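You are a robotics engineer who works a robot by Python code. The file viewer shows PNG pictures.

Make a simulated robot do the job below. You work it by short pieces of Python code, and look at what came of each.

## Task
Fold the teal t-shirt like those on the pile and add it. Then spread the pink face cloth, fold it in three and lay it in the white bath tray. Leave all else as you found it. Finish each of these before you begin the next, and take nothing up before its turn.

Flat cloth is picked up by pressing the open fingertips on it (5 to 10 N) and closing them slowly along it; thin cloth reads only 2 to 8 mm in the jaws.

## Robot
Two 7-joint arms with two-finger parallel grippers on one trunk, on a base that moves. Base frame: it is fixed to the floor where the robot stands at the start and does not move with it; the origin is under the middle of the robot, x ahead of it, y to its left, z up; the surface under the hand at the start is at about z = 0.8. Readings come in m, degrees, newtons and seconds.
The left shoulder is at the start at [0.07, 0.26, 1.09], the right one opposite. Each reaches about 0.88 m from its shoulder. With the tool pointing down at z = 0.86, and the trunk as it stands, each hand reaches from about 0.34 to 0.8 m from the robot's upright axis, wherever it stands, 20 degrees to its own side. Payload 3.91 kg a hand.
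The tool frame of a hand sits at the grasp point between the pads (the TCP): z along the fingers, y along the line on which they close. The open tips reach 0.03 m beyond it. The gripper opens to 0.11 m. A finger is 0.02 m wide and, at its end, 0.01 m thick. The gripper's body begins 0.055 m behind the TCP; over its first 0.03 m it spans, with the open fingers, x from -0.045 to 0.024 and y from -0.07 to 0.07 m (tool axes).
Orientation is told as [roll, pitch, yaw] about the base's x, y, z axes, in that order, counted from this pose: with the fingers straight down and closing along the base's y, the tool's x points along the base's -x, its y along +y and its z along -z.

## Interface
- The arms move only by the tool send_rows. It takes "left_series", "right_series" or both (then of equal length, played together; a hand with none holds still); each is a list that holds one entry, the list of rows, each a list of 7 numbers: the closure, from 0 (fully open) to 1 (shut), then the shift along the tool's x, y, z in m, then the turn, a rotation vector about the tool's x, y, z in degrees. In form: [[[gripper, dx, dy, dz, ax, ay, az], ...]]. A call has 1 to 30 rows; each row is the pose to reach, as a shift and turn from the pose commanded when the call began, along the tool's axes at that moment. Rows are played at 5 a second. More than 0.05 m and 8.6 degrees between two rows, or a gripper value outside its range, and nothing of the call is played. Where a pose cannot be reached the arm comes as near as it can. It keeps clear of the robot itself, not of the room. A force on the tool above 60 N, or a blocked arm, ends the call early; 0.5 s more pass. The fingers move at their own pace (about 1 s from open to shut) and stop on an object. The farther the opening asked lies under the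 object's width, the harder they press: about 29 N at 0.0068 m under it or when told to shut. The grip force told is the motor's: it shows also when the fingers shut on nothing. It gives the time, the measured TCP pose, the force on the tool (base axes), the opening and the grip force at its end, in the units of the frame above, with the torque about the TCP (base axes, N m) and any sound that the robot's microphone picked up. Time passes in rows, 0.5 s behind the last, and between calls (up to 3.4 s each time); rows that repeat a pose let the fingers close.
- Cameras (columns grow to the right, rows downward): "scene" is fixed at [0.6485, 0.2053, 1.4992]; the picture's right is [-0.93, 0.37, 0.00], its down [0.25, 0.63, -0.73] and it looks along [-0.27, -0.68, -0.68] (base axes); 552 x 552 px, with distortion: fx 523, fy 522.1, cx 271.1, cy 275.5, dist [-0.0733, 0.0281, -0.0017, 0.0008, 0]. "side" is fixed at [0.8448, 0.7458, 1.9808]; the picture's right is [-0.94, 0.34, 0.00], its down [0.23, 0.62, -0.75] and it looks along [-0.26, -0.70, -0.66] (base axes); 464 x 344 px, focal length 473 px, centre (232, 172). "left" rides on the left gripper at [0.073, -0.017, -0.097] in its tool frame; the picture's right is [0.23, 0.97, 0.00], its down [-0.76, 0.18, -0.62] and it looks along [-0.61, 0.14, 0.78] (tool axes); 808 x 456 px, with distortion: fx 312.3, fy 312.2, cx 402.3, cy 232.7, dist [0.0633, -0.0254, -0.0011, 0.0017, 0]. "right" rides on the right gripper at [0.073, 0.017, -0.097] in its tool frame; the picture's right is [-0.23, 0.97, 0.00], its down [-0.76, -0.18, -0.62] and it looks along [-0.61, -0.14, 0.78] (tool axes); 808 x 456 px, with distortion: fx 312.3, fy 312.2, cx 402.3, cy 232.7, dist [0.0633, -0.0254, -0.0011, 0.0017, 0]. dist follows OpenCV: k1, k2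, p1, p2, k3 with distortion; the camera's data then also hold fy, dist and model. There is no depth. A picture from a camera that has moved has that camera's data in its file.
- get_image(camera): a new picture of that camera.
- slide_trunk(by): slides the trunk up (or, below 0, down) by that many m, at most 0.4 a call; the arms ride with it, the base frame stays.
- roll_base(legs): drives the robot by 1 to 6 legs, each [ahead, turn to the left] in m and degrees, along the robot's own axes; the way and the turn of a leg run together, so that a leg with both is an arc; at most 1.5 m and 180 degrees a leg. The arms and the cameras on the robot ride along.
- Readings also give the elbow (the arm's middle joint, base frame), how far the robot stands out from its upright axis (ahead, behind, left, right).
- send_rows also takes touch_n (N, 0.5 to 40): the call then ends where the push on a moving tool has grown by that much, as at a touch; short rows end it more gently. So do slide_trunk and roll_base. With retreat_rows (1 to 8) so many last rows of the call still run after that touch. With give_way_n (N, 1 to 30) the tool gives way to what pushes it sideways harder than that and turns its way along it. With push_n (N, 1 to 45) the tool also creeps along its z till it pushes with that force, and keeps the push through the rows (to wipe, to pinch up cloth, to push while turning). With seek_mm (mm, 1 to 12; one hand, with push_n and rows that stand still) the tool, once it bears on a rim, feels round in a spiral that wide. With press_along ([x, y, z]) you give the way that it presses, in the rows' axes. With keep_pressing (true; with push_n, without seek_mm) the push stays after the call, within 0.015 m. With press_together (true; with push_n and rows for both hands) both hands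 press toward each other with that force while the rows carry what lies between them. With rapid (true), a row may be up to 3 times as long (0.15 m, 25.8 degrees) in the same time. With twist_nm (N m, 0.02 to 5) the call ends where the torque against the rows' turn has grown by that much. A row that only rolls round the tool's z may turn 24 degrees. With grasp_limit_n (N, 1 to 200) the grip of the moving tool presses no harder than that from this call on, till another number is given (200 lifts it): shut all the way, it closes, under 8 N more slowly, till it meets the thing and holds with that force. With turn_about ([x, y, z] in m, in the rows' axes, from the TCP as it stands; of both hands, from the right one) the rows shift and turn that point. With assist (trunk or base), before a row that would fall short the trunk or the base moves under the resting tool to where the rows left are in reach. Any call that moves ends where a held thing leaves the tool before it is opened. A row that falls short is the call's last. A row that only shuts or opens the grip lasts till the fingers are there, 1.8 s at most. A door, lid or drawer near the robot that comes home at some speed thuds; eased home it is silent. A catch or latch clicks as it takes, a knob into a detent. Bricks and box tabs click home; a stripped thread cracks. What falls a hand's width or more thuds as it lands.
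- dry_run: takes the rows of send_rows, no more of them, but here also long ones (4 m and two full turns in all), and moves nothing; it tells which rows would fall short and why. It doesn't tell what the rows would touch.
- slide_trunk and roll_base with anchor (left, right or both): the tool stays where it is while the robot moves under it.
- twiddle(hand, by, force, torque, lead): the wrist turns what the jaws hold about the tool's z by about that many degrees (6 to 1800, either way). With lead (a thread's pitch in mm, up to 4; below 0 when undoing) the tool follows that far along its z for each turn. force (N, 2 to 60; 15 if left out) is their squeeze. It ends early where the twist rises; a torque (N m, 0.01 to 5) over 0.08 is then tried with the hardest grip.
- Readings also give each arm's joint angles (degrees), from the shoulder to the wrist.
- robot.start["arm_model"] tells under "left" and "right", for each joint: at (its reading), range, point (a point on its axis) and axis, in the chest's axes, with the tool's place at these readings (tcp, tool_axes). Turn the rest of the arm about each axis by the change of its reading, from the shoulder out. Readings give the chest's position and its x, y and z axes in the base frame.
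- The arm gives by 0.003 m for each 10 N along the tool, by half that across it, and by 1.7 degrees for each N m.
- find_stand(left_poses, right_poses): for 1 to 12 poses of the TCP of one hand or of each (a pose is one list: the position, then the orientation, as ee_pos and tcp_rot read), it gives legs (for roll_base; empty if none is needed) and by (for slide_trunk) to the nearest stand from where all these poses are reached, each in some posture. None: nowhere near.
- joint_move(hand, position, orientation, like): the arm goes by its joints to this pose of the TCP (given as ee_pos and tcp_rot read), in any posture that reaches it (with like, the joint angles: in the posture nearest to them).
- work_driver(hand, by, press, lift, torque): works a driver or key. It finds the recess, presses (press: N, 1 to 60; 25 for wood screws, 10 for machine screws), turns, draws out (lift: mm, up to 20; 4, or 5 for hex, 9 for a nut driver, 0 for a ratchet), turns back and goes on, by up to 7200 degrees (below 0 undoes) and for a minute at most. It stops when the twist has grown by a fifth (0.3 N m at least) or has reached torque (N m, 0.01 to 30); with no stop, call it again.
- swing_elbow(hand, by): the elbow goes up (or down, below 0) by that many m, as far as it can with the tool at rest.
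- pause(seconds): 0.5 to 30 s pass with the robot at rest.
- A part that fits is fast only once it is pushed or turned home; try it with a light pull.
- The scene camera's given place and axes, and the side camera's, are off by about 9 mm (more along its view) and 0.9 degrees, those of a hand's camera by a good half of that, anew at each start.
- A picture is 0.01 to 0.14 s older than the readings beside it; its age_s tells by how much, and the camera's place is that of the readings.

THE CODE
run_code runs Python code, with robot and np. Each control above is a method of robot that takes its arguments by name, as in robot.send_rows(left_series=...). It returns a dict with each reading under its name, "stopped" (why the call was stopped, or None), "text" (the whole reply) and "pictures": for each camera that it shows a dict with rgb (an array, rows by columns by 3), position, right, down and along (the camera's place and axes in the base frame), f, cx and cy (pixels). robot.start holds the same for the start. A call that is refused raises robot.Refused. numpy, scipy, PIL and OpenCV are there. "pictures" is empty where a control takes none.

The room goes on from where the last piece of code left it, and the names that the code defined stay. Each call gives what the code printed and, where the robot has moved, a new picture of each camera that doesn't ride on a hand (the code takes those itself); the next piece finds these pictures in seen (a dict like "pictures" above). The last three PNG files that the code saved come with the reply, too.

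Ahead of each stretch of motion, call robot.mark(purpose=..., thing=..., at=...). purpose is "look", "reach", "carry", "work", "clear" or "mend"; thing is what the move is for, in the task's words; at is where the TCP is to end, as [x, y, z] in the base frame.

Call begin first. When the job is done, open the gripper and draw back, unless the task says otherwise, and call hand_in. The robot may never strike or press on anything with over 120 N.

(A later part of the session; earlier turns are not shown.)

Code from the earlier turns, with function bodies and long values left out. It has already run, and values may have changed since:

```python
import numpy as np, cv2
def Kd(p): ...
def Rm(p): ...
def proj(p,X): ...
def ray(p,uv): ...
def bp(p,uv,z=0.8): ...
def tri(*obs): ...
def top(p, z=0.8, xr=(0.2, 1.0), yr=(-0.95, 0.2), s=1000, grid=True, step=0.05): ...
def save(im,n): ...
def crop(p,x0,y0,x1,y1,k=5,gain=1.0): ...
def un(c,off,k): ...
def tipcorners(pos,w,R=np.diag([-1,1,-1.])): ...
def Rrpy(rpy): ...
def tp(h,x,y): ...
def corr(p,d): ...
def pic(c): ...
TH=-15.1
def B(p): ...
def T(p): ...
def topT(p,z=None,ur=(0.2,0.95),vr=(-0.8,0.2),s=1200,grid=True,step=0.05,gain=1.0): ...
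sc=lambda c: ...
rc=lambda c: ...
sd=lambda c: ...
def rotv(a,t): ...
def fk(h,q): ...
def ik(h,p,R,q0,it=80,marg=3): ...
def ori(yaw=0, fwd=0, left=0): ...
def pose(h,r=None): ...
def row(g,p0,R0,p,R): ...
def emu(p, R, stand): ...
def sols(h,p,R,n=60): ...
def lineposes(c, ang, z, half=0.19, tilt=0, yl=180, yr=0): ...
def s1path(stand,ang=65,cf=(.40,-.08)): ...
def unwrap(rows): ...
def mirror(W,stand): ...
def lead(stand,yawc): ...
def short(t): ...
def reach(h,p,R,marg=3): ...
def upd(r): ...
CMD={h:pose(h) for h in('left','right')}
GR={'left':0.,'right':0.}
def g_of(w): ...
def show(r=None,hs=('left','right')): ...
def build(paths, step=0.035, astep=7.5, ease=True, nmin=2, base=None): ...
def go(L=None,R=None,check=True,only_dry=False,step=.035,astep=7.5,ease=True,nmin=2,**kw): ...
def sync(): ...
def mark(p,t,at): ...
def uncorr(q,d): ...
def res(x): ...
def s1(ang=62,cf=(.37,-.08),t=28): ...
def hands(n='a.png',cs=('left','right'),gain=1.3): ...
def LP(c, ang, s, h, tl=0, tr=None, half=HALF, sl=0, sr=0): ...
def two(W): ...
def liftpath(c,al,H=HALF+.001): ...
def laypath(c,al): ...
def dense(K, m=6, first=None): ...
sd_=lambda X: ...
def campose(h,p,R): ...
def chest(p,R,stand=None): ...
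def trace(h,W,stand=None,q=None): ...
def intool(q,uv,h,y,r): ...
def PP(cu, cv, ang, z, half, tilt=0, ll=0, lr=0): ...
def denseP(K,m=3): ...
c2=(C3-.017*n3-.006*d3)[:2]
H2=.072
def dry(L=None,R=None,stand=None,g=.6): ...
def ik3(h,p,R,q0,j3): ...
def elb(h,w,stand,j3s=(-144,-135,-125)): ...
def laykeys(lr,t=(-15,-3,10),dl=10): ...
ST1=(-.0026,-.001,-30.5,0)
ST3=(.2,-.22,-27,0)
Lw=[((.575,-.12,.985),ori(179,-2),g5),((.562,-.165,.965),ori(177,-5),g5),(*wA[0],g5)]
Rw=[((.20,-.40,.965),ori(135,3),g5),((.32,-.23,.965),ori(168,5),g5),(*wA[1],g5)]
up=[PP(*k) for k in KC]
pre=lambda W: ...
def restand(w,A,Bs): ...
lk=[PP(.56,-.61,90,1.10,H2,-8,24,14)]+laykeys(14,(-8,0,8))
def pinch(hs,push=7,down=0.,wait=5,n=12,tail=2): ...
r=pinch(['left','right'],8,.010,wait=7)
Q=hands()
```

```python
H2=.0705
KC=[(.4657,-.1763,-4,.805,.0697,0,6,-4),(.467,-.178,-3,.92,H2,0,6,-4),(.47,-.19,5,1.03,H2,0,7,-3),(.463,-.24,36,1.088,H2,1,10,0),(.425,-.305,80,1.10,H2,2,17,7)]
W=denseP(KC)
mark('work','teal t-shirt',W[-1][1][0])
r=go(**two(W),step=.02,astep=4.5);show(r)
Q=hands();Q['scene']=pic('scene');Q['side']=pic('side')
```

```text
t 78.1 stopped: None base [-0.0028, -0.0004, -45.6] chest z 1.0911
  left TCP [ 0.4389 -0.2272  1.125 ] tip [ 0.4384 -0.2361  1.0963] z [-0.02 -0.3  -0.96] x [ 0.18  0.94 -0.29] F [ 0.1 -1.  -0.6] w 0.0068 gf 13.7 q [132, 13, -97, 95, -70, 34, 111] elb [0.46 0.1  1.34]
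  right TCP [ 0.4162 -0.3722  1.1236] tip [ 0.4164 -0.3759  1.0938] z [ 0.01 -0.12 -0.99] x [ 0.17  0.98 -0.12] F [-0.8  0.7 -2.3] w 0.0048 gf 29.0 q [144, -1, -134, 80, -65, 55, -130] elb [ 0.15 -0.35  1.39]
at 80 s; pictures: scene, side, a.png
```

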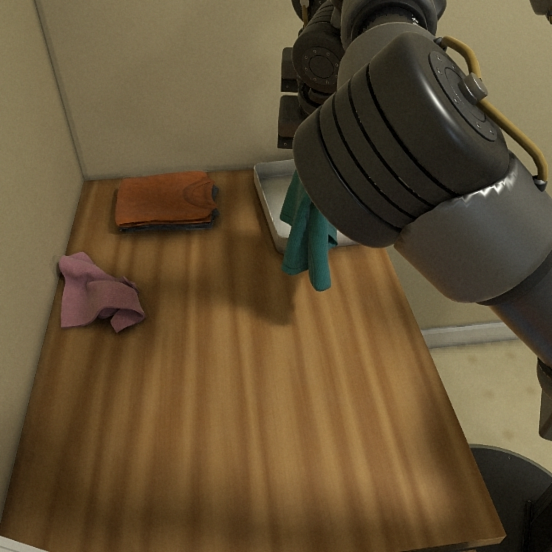

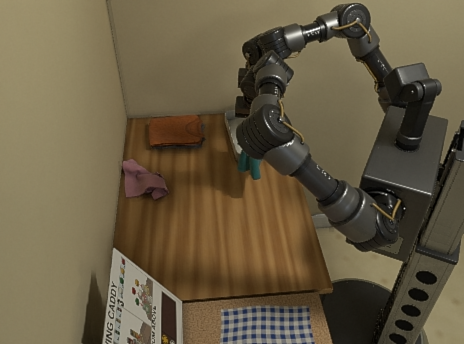

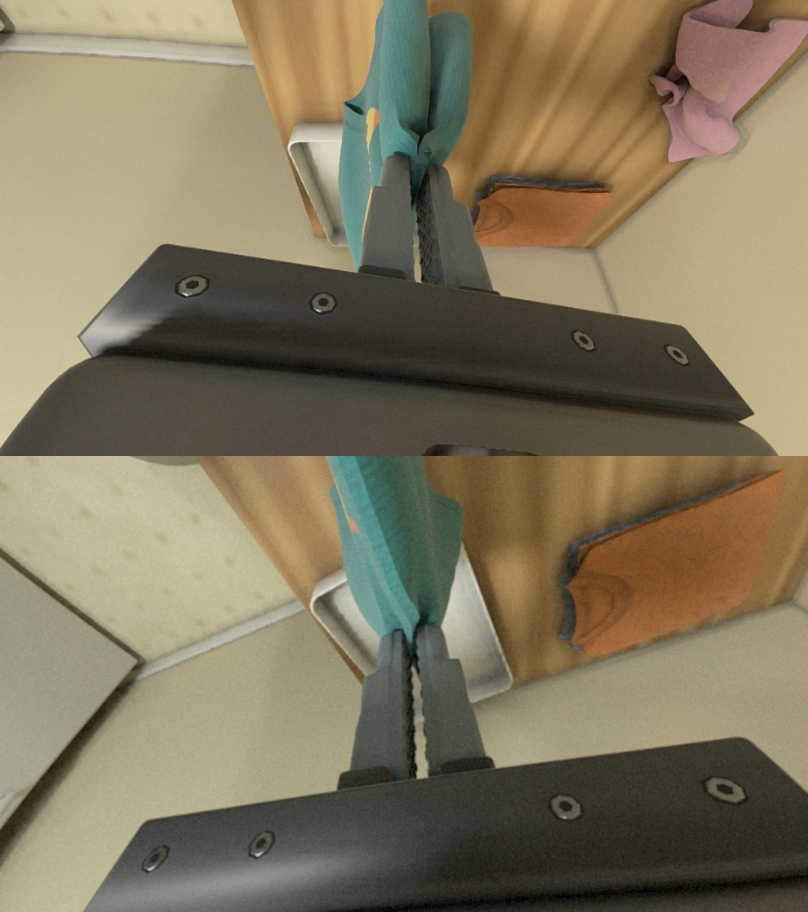

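```python
save(np.hstack([crop(Q['scene'],255,160,355,300,7,1.5),cv2.resize(crop(Q['side'],220,135,280,195,12,1.5),(980,980))]),'a.png')
save(np.hstack([crop(Q['left'],320,0,500,280,4,1.4),crop(Q['right'],310,0,490,280,4,1.4)]),'b.png')
for nm,a,b in [('hem R',(466,14),(290,274)),('hem L',(463,503-456),(281,219))]:
    c='left' if nm=='hem R' else 'right'
    X,e=tri((Q[c],a),(Q['scene'],b));print(nm,T(X).round(3),np.round(e,4))
```

```text
hem R [ 0.474 -0.235  0.924] [0.0027 0.0027]
hem L [ 0.469 -0.386  0.92 ] [0.0024 0.0024]
at 80 s; pictures: a.png, b.png
```

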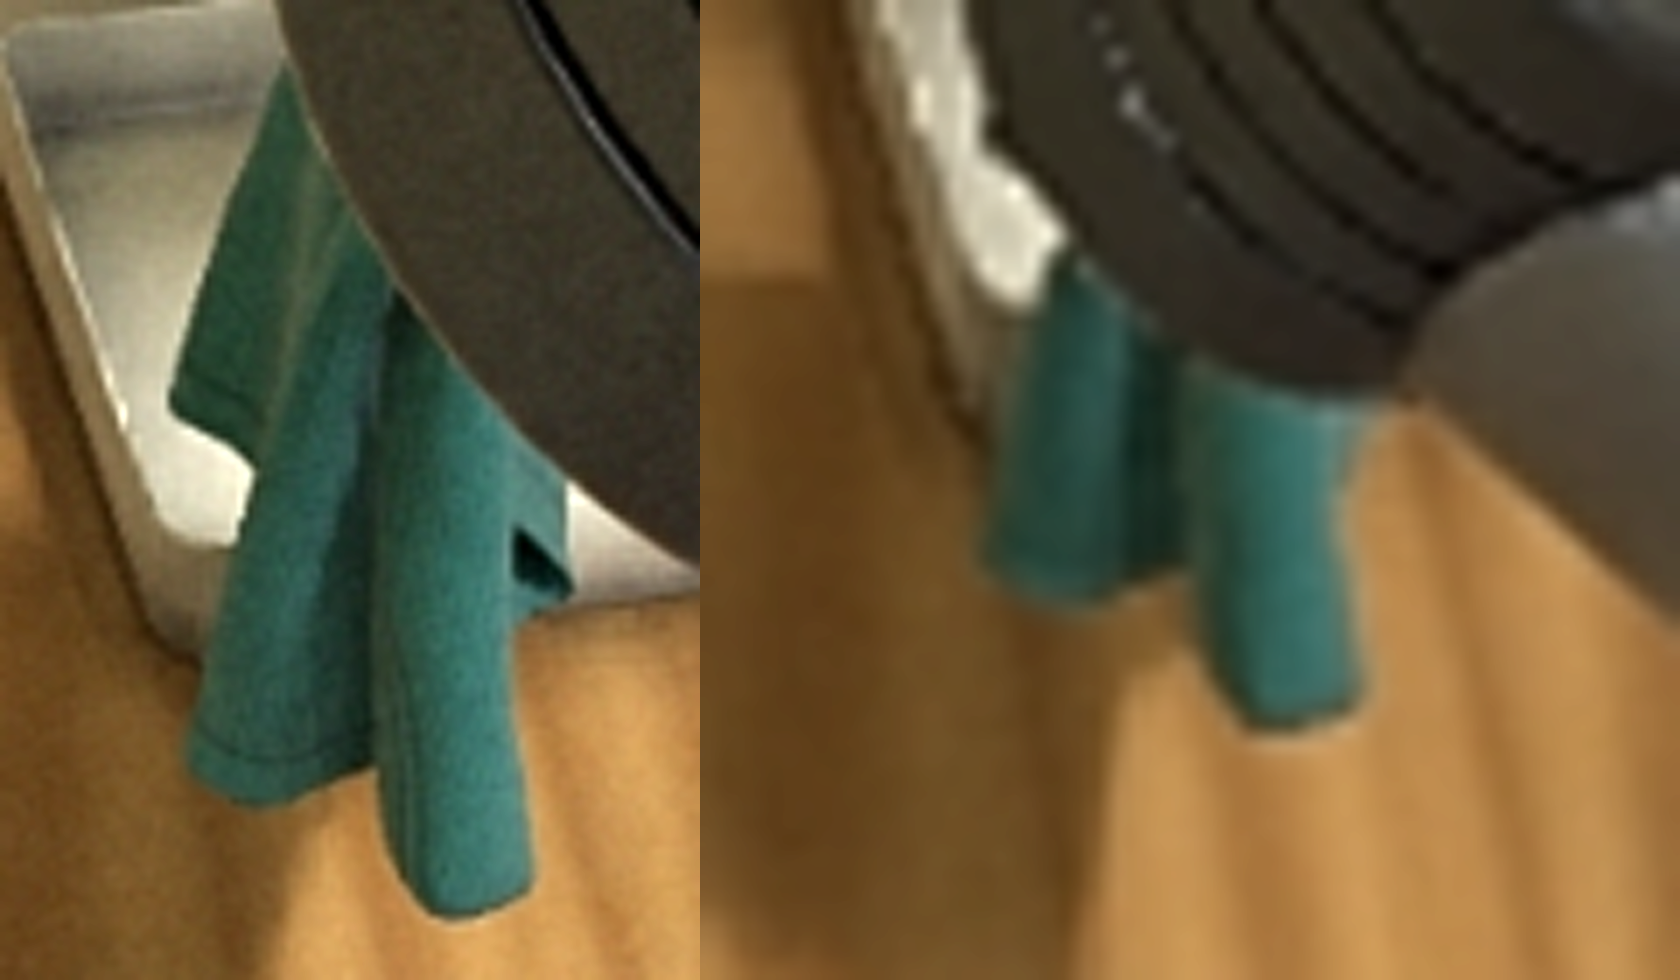

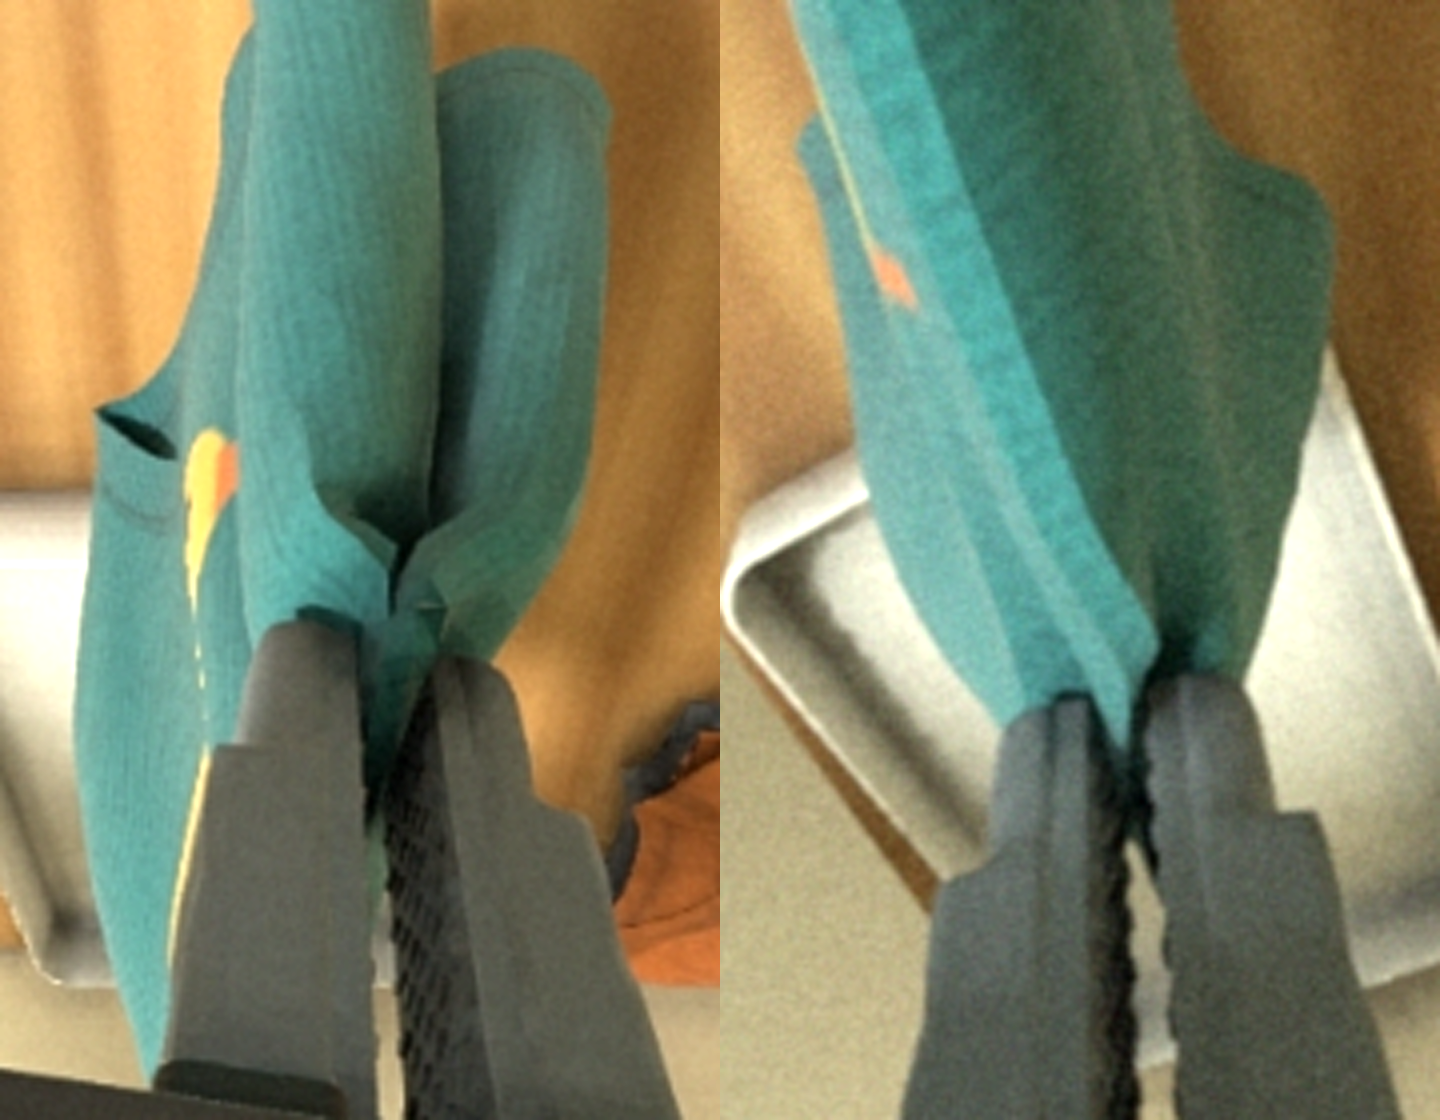

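```python
mark('carry','teal t-shirt',(.64,-.57,1.125))
r=upd(robot.roll_base(legs=[[0,-39.7],[.306,43.2]]));sync();show(r);print(r['text'][-600:])
x,y,h0=r['robot x, y, heading'];print('stand',T([x,y,0]).round(3),h0-TH)
Q=hands();Q['scene']=pic('scene');Q['side']=pic('side')
```

```text
t 85.2 stopped: None base [0.1328, -0.2685, -43.1] chest z 1.091
  left TCP [ 0.6459 -0.437   1.1242] tip [ 0.6458 -0.4458  1.0955] z [-0.   -0.29 -0.96] x [ 0.13  0.95 -0.29] F [-0.  -0.7 -0.5] w 0.0068 gf 13.9 q [132, 13, -97, 95, -70, 34, 112] elb [ 0.66 -0.11  1.34]
  right TCP [ 0.6295 -0.5835  1.1239] tip [ 0.6299 -0.5871  1.0941] z [ 0.01 -0.12 -0.99] x [ 0.13  0.98 -0.12] F [-1.   0.8 -2.3] w 0.0044 gf 28.8 q [144, -1, -134, 80, -65, 55, -130] elb [ 0.36 -0.58  1.39]
11.8]
left_elbow: [0.603, -0.28, 1.34]
right_ee_pos: [0.4558, -0.7273, 1.1239]
right_tcp_rot: [1.5, -6.8, -112.4]
right_wrist_force: [-0.8, 1.0, -2.3]
right_ft_torque: [-0.07, -0.2, 0.04]
right_grip_width: 0.0044
right_gripper_force: 28.8
right_joint angles: [144.5, -1.1, -133.8, 80.3, -65.0, 55.4, -129.9]
right_elbow: [0.198, -0.65, 1.386]
trunk travel left (down, up): [-0.601, 0.339]
robot x, y, heading: [0.1328, -0.2685, -43.1]
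stands out: [0.6, 0.28, 0.38, 0.33]
chest position: [0.1316, -0.2724, 1.091]
chest axes: [[0.7322, -0.681, -0.001], [0.681, 0.7322, -0.0005], [0.0011, -0.0003, 1.0]]
stand [ 0.198 -0.225  0.   ] -28.0
at 87 s; pictures: scene, side, a.png
```

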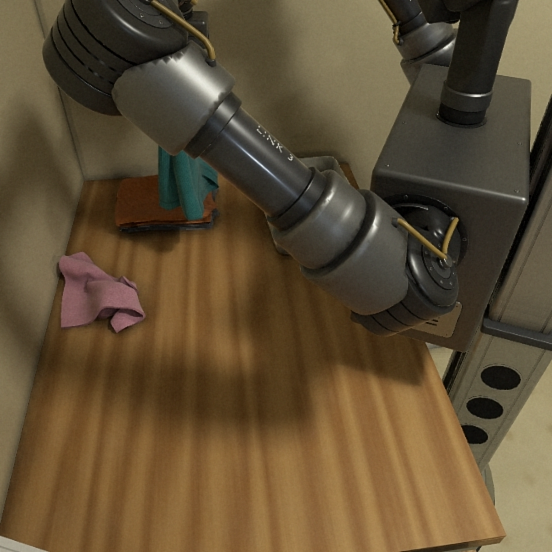

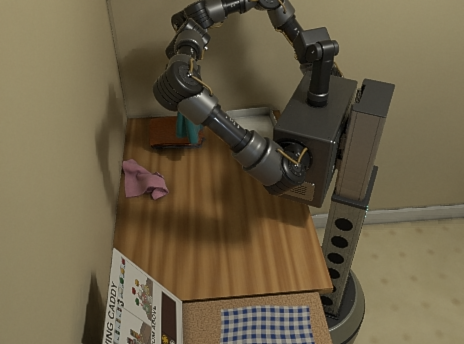

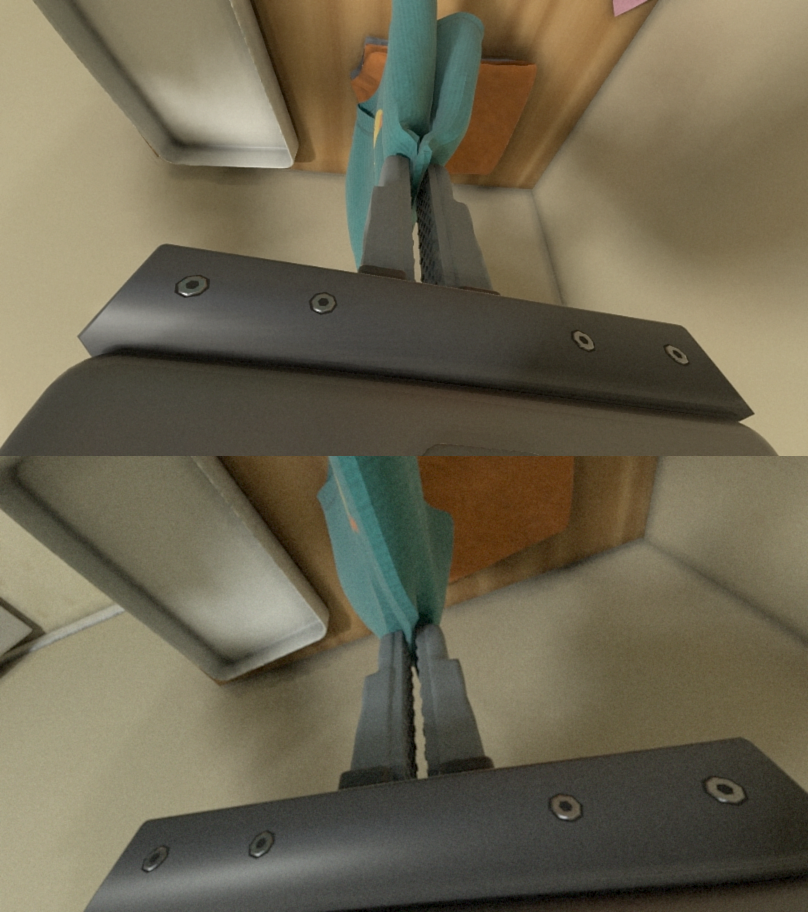

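```python
print('corner',T(bp(Q['right'],[(644,84)],.8)).round(3),T(bp(Q['left'],[(531,188)],.8)).round(3))
print('pile far L',T(bp(Q['left'],[(537,66)],.835)).round(3),'far R',T(bp(Q['left'],[(495,175)],.838)).round(3),T(bp(Q['right'],[(568,72)],.838)).round(3))
save(np.hstack([crop(Q['scene'],140,130,240,240,8,1.6),cv2.resize(crop(Q['side'],160,100,220,155,12,1.6),(960,880))]),'a.png')
save(np.hstack([crop(Q['left'],320,0,560,280,3,1.4),crop(Q['right'],300,0,540,280,3,1.4)]),'b.png')
for nm,c,a,b in [('hem R','left',(474,14),(164,210)),('collar L tip','left',(357,104),(218,187))]:
    X,e=tri((Q[c],a),(Q['scene'],b));print(nm,T(X).round(3),np.round(e,4))
X,e=tri((Q['left'],(357,104)),(Q['right'],(318,40)));print('collar L tip',T(X).round(3),e)
```

```text
corner [[ 0.9  -0.76  0.8 ]] [[ 0.896 -0.749  0.8  ]]
pile far L [[ 0.792 -0.52   0.835]] far R [[ 0.803 -0.688  0.838]] [[ 0.796 -0.689  0.838]]
hem R [ 0.685 -0.446  0.915] [0.005 0.005]
collar L tip [ 0.584 -0.563  0.877] [0.0082 0.0082]
collar L tip [ 0.584 -0.549  0.9  ] [0.011027084602949756, 0.011027084602949724]
at 87 s; pictures: a.png, b.png
```

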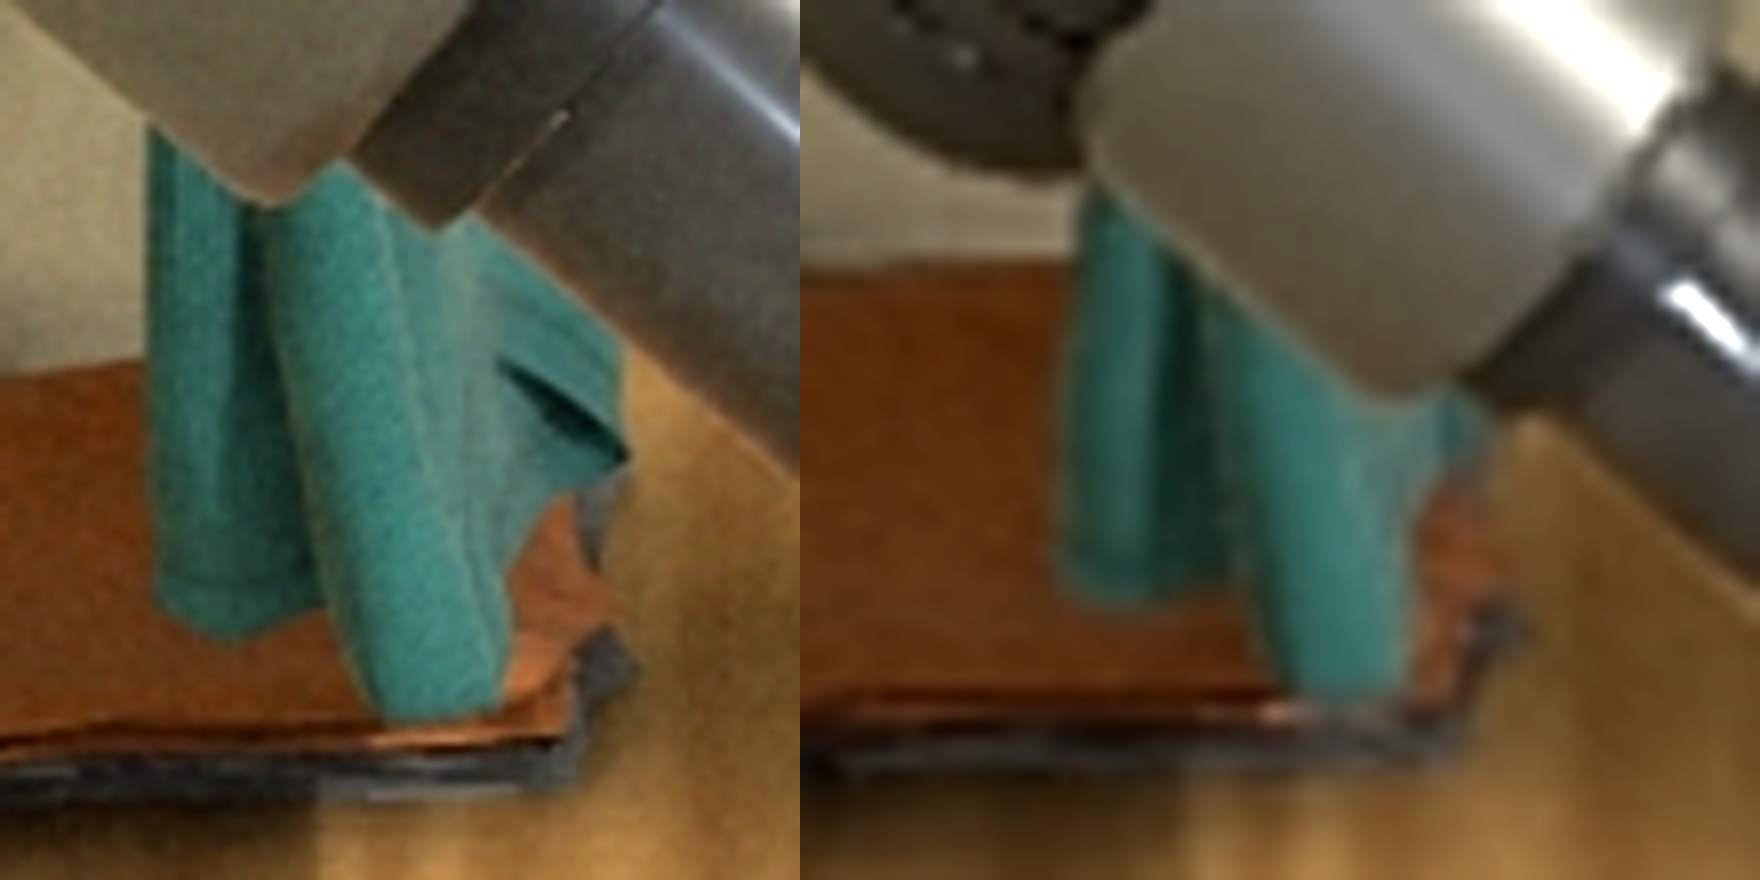

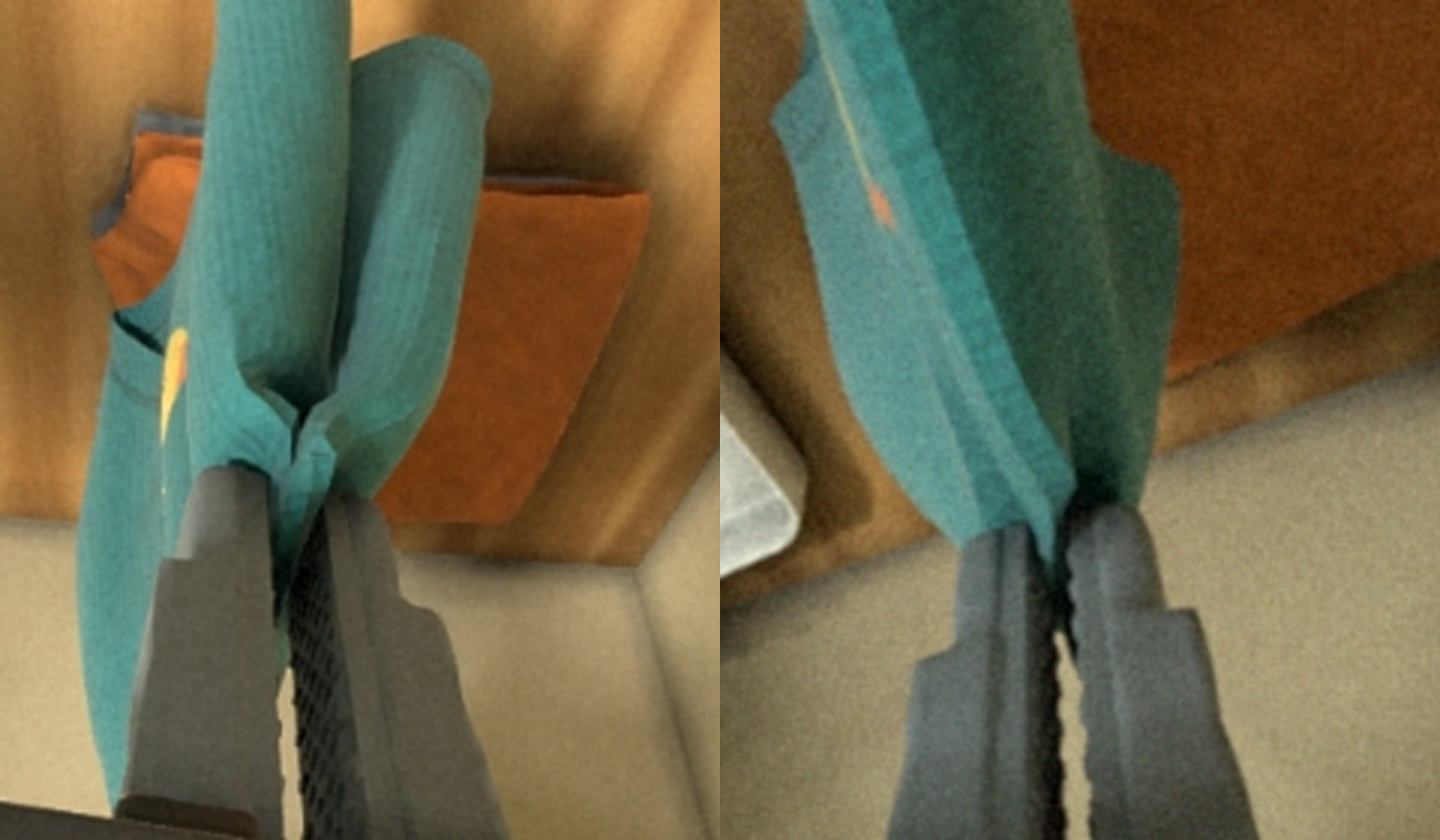

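```python
VP=-.608
pl,Rl=CMD['left'];pr,Rr=CMD['right'];tl=pl+.03*Rl[:,2];tr=pr+.03*Rr[:,2];cm=(tl+tr)/2;an=np.degrees(np.arctan2(*(tl-tr)[[1,0]]));print(cm,an,np.linalg.norm(tl-tr)/2)
KP=[(cm[0],cm[1],an,cm[2],H2,2,17,7),(.585,-.59,88,1.075,H2,-4,22,12),(.565,VP,90,1.03,H2,-8,24,14),(.585,VP,90,1.010,H2,-8,24,14),(.63,VP,90,1.005,H2,-6,23,13),(.68,VP,90,.982,H2,-3,21,11)]
KP2=[KP[-1],(.735,VP,90,.935,H2,2,19,9),(.772,VP,90,.893,H2,5,18,8),(.79,VP,90,.868,H2,7,18,8)]
W=denseP(KP);W2=denseP(KP2)
go(**two(W+W2),only_dry=True)
trace('right',[w[1] for w in (W+W2)[2::3]]);
for k in KP+KP2[1:]: print(elb('right',PP(*k)[1],None,(-144,-136,-128,-120)))
```

```text
[ 0.63783577 -0.51646095  1.09482568] 83.55164814925406 0.07106430493311718
rows 15 DRY: every row is in reach
[ 0.601 -0.632  1.117] e 0.000 [146, 2, -139, 85, -65, 54, -137] elb [ 0.35 -0.59  1.39] J5 [ 0.57 -0.54  1.34] J6 [ 0.61 -0.6   1.3 ]
[ 0.579 -0.661  1.094] e 0.000 [145, 3, -143, 89, -65, 51, -141] elb [ 0.34 -0.6   1.39] J5 [ 0.56 -0.56  1.32] J6 [ 0.6  -0.62  1.28]
[ 0.58  -0.671  1.044] e 0.000 [140, 3, -143, 92, -63, 46, -140] elb [ 0.37 -0.62  1.37] J5 [ 0.58 -0.57  1.27] J6 [ 0.61 -0.63  1.23]
[ 0.633 -0.672  1.034] e 0.000 [135, -2, -146, 79, -62, 49, -143] elb [ 0.4  -0.6   1.34] J5 [ 0.62 -0.57  1.26] J6 [ 0.65 -0.63  1.22]
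[ 0.682 -0.673  1.011] e 0.000 [128, -5, -146, 66, -62, 50, -147] elb [ 0.44 -0.6   1.3 ] J5 [ 0.66 -0.58  1.24] J6 [ 0.69 -0.64  1.2 ]
[ 0.721 -0.674  0.978] e 0.000 [121, -6, -146, 58, -59, 48, -146] elb [ 0.46 -0.6   1.26] J5 [ 0.69 -0.59  1.21] J6 [ 0.72 -0.64  1.17]
[ 0.756 -0.674  0.94 ] e 0.000 [114, -8, -146, 48, -58, 47, -148] elb [ 0.48 -0.59  1.22] J5 [ 0.71 -0.59  1.17] J6 [ 0.74 -0.65  1.13]
[ 0.786 -0.674  0.897] e 0.000 [105, -11, -146, 34, -59, 46, -152] elb [ 0.5  -0.58  1.16] J5 [ 0.73 -0.59  1.13] J6 [ 0.76 -0.65  1.08]
[-0.551, -0.57, -0.587, None]
[-0.593, -0.615, None, None]
[-0.612, -0.636, None, None]
[-0.612, -0.634, None, None]
[-0.604, -0.621, None, None]
[-0.599, -0.61, None, None]
[-0.598, -0.602, -0.602, None]
[-0.587, None, None, None]
[-0.575, None, None, None]
at 87 s; pictures: scene, side
```

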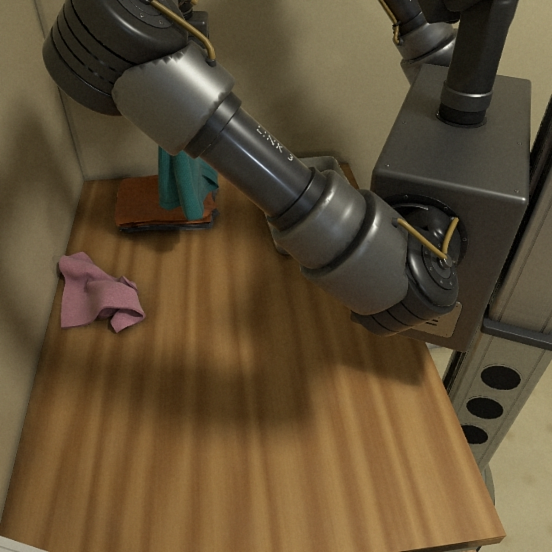

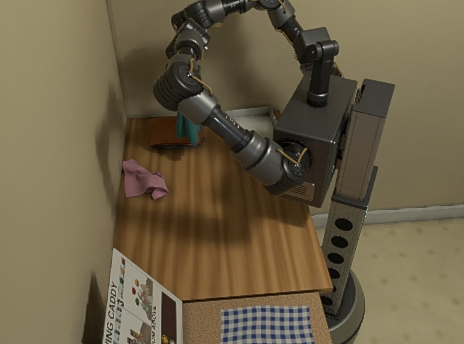

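```python
mark('carry','teal t-shirt',W2[-1][1][0])
r=go(**two(W),step=.014,astep=3);show(r)
Q=hands();Q['scene']=pic('scene');Q['side']=pic('side')
save(np.hstack([crop(Q['scene'],110,120,260,250,6,1.6),cv2.resize(crop(Q['side'],145,90,230,160,10,1.6),(947,780))]),'b.png')
```

```text
t 91.6 stopped: None base [0.1328, -0.2685, -43.1] chest z 1.0907
  left TCP [ 0.6807 -0.5267  1.0102] tip [ 0.6792 -0.5375  0.9823] z [-0.05 -0.36 -0.93] x [-0.02  0.93 -0.36] F [-0.2 -0.8 -0.2] w 0.0068 gf 13.4 q [117, 5, -102, 83, -61, 23, 115] elb [ 0.68 -0.19  1.26]
  right TCP [ 0.6804 -0.6724  1.012 ] tip [ 0.6789 -0.6781  0.9826] z [-0.05 -0.19 -0.98] x [-0.01  0.98 -0.19] F [-0.6  0.4 -1.9] w 0.0044 gf 29.0 q [127, -4, -143, 65, -66, 48, -149] elb [ 0.44 -0.6   1.3 ]
at 92 s; pictures: scene, side, a.png, b.png
```

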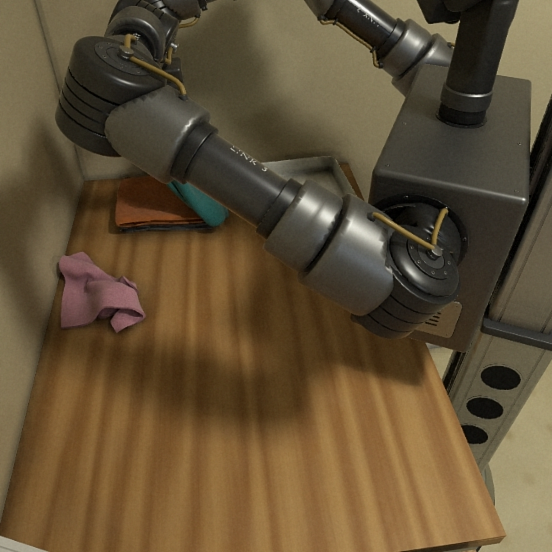

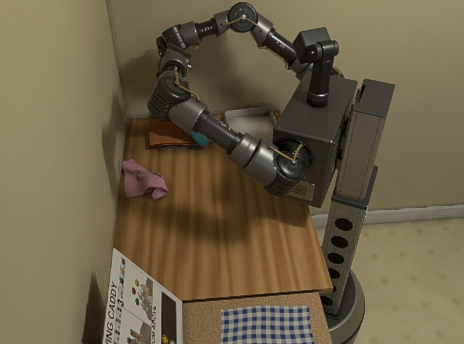

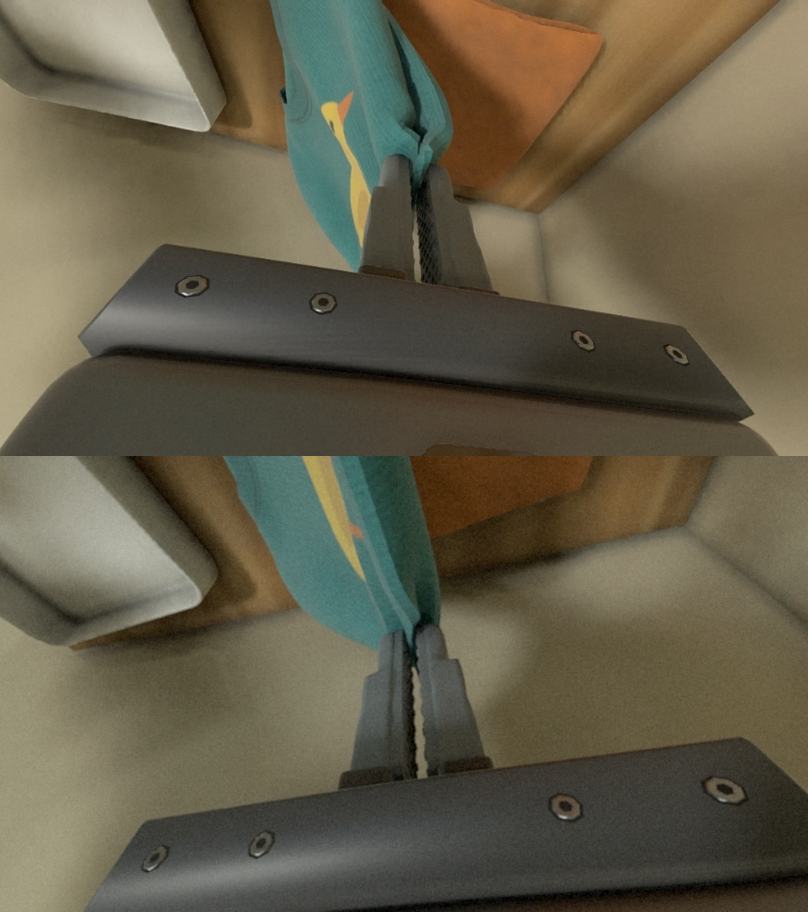

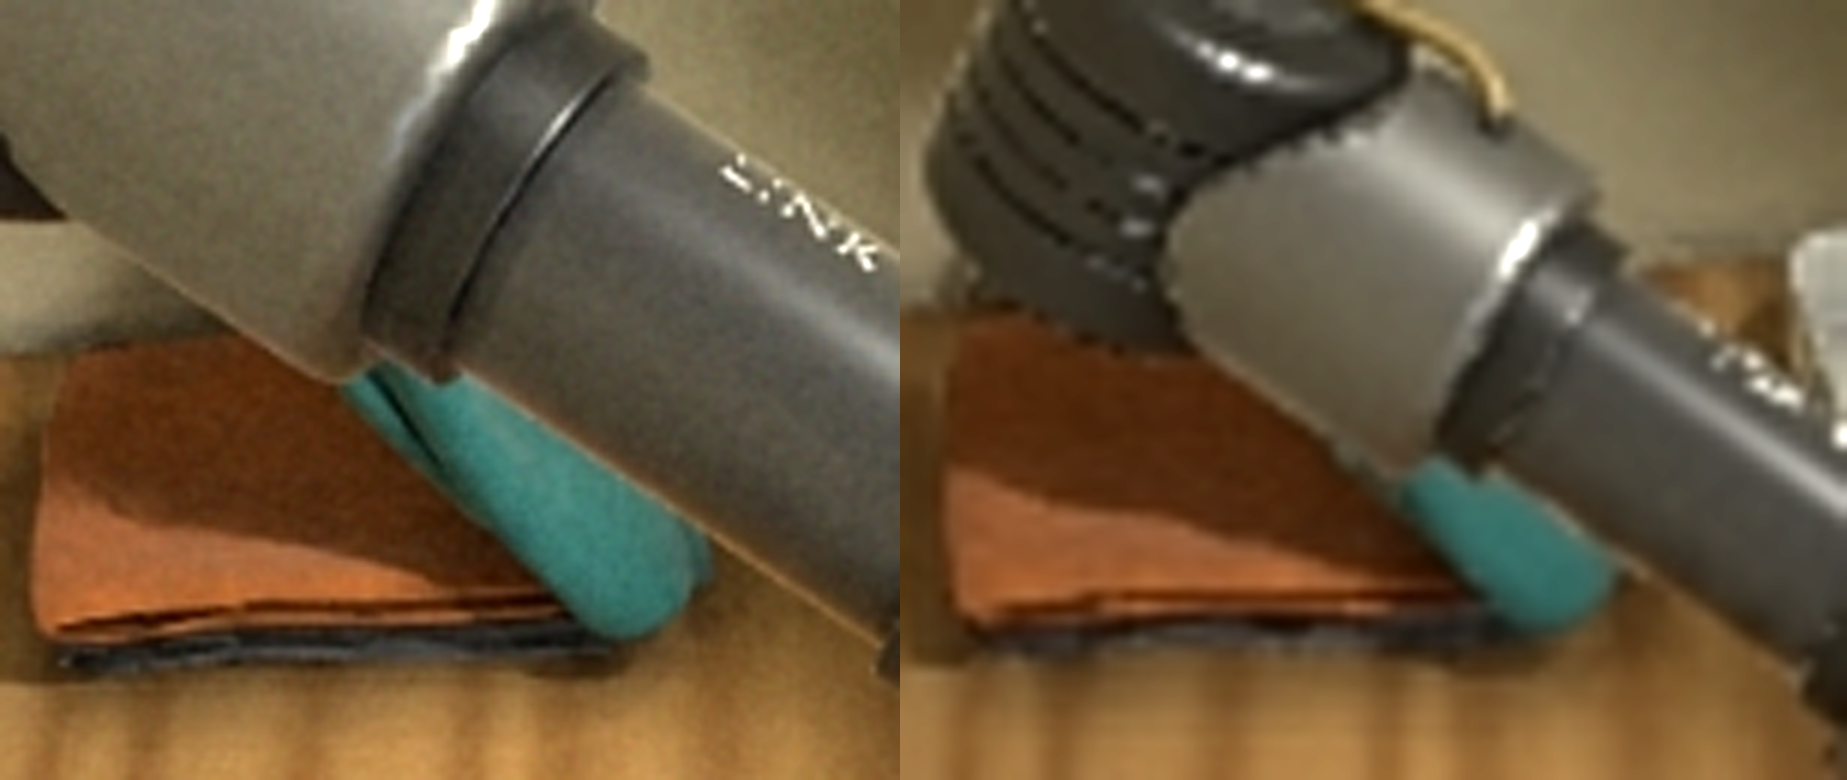

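```python
r=go(**two(W2),step=.012,astep=3);show(r)
Q=hands();Q['scene']=pic('scene');Q['side']=pic('side')
save(np.hstack([crop(Q['scene'],90,120,240,250,6,1.6),cv2.resize(crop(Q['side'],135,90,220,160,10,1.6),(947,780))]),'b.png')
```

```text
t 95.2 stopped: None base [0.1328, -0.2685, -43.1] chest z 1.0912
  left TCP [ 0.7857 -0.528   0.8966] tip [ 0.789  -0.5373  0.8683] z [ 0.11 -0.31 -0.94] x [ 0.04  0.95 -0.31] F [-0.3 -0.6  0. ] w 0.0068 gf 13.4 q [107, 2, -115, 69, -55, 16, 100] elb [ 0.7  -0.22  1.19]
  right TCP [ 0.7855 -0.6743  0.898 ] tip [ 0.789  -0.6785  0.8685] z [ 0.12 -0.14 -0.98] x [ 0.02  0.99 -0.14] F [-1.2  0.2 -0.9] w 0.0044 gf 29.1 q [106, -11, -147, 36, -56, 46, -150] elb [ 0.5  -0.58  1.17]
at 95 s; pictures: scene, side, a.png, b.png
```

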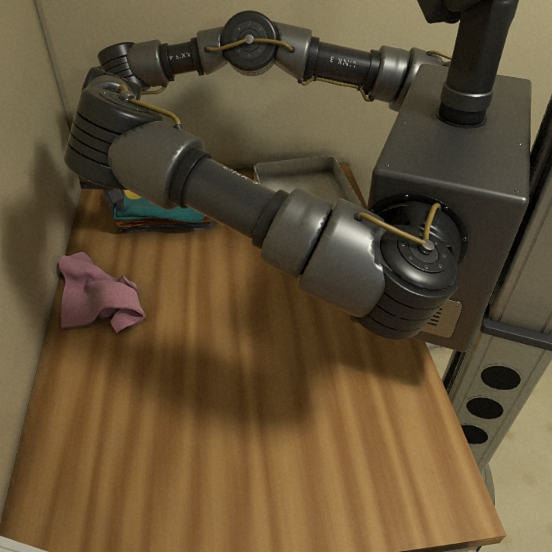

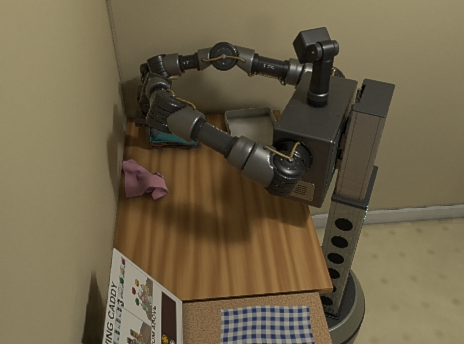

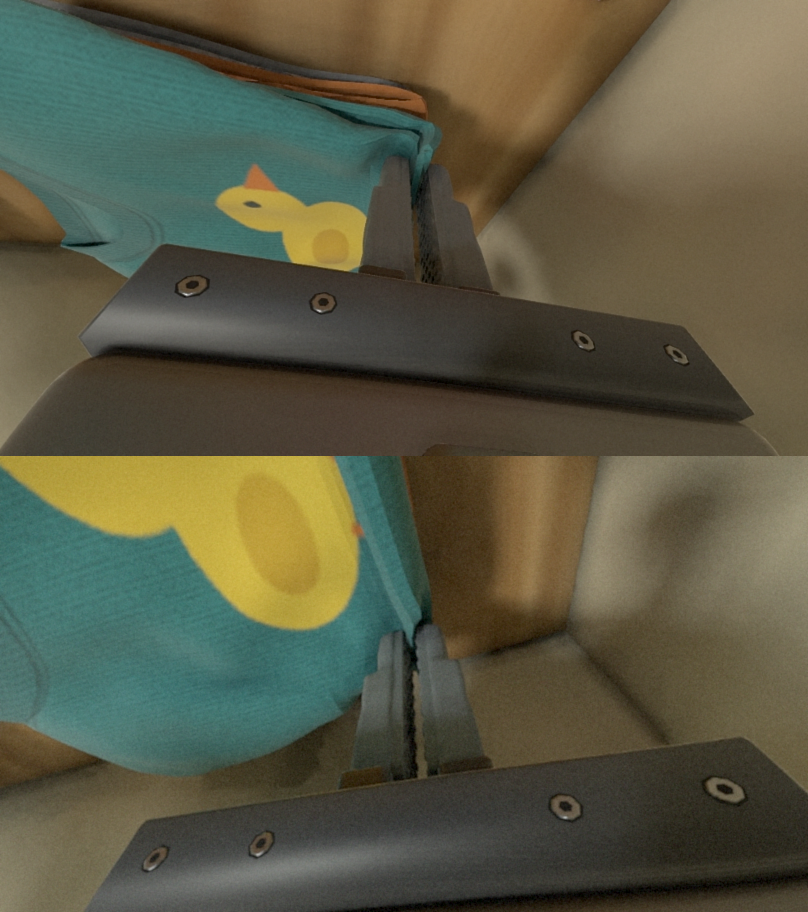

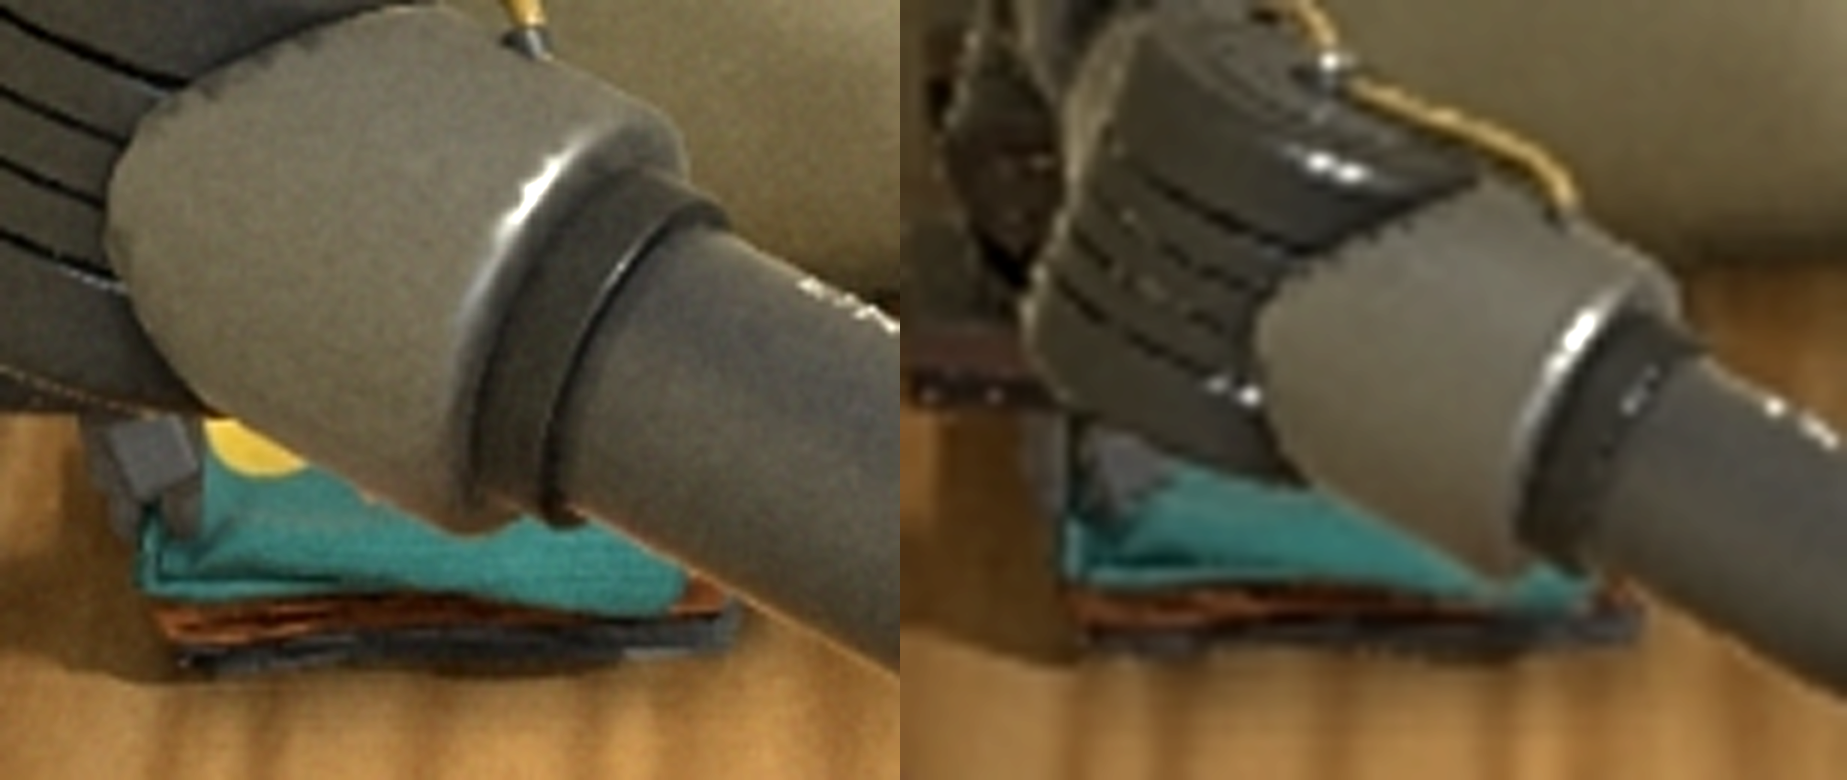

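```python
def bpv(q,uv,v):
    r_=T(ray(q,uv));o=T(q['position']);return o+r_*((v-o[1])/r_[:,1])[:,None]
sil=np.array([(0,720),(28,724),(70,745),(130,768),(185,775),(250,760),(310,728),(360,695)])-[0,456]
for v in(-.66,-.68,-.70): print(v,bpv(Q['right'],sil,v)[:,[0,2]].round(3).tolist())
for nm,a,b in [('eye',(251,204),None),('collarL',(61,243),(0,264))]:
    if b: X,e=tri((Q['left'],a),(Q['right'],b));print(nm,T(X).round(3),e)
X,e=tri((Q['left'],(330,246)),(Q['right'],(278,78)));print('wing',T(X).round(3),e)
X,e=tri((Q['left'],(284,231)),(Q['right'],(175,70)));print('neck',T(X).round(3),e)
X,e=tri((Q['left'],(125,275)),(Q['right'],(70,289)));print('sil',T(X).round(3),e)
save(crop(Q['right'],0,0,480,360,3,1.6),'a.png');save(crop(Q['left'],0,0,480,300,3,1.6),'b.png')
```

```text
-0.66 [[0.604, 0.862], [0.625, 0.871], [0.659, 0.892], [0.692, 0.911], [0.714, 0.92], [0.735, 0.921], [0.753, 0.915], [0.769, 0.907]]
-0.68 [[0.551, 0.828], [0.579, 0.84], [0.621, 0.867], [0.664, 0.892], [0.693, 0.903], [0.719, 0.905], [0.742, 0.897], [0.764, 0.886]]
-0.7 [[0.498, 0.795], [0.532, 0.81], [0.584, 0.842], [0.637, 0.873], [0.671, 0.887], [0.703, 0.888], [0.732, 0.879], [0.758, 0.866]]
collarL [ 0.572 -0.672  0.842] [0.0006216921997479568, 0.0006216921997478732]
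wing [ 0.754 -0.623  0.859] [0.001676440178958999, 0.0016764401789590186]
neck [ 0.724 -0.613  0.856] [0.0007759536986717924, 0.0007759536986715512]
sil [ 0.608 -0.687  0.858] [0.00010395940098143036, 0.0001039594009814866]
at 95 s; pictures: a.png, b.png
```

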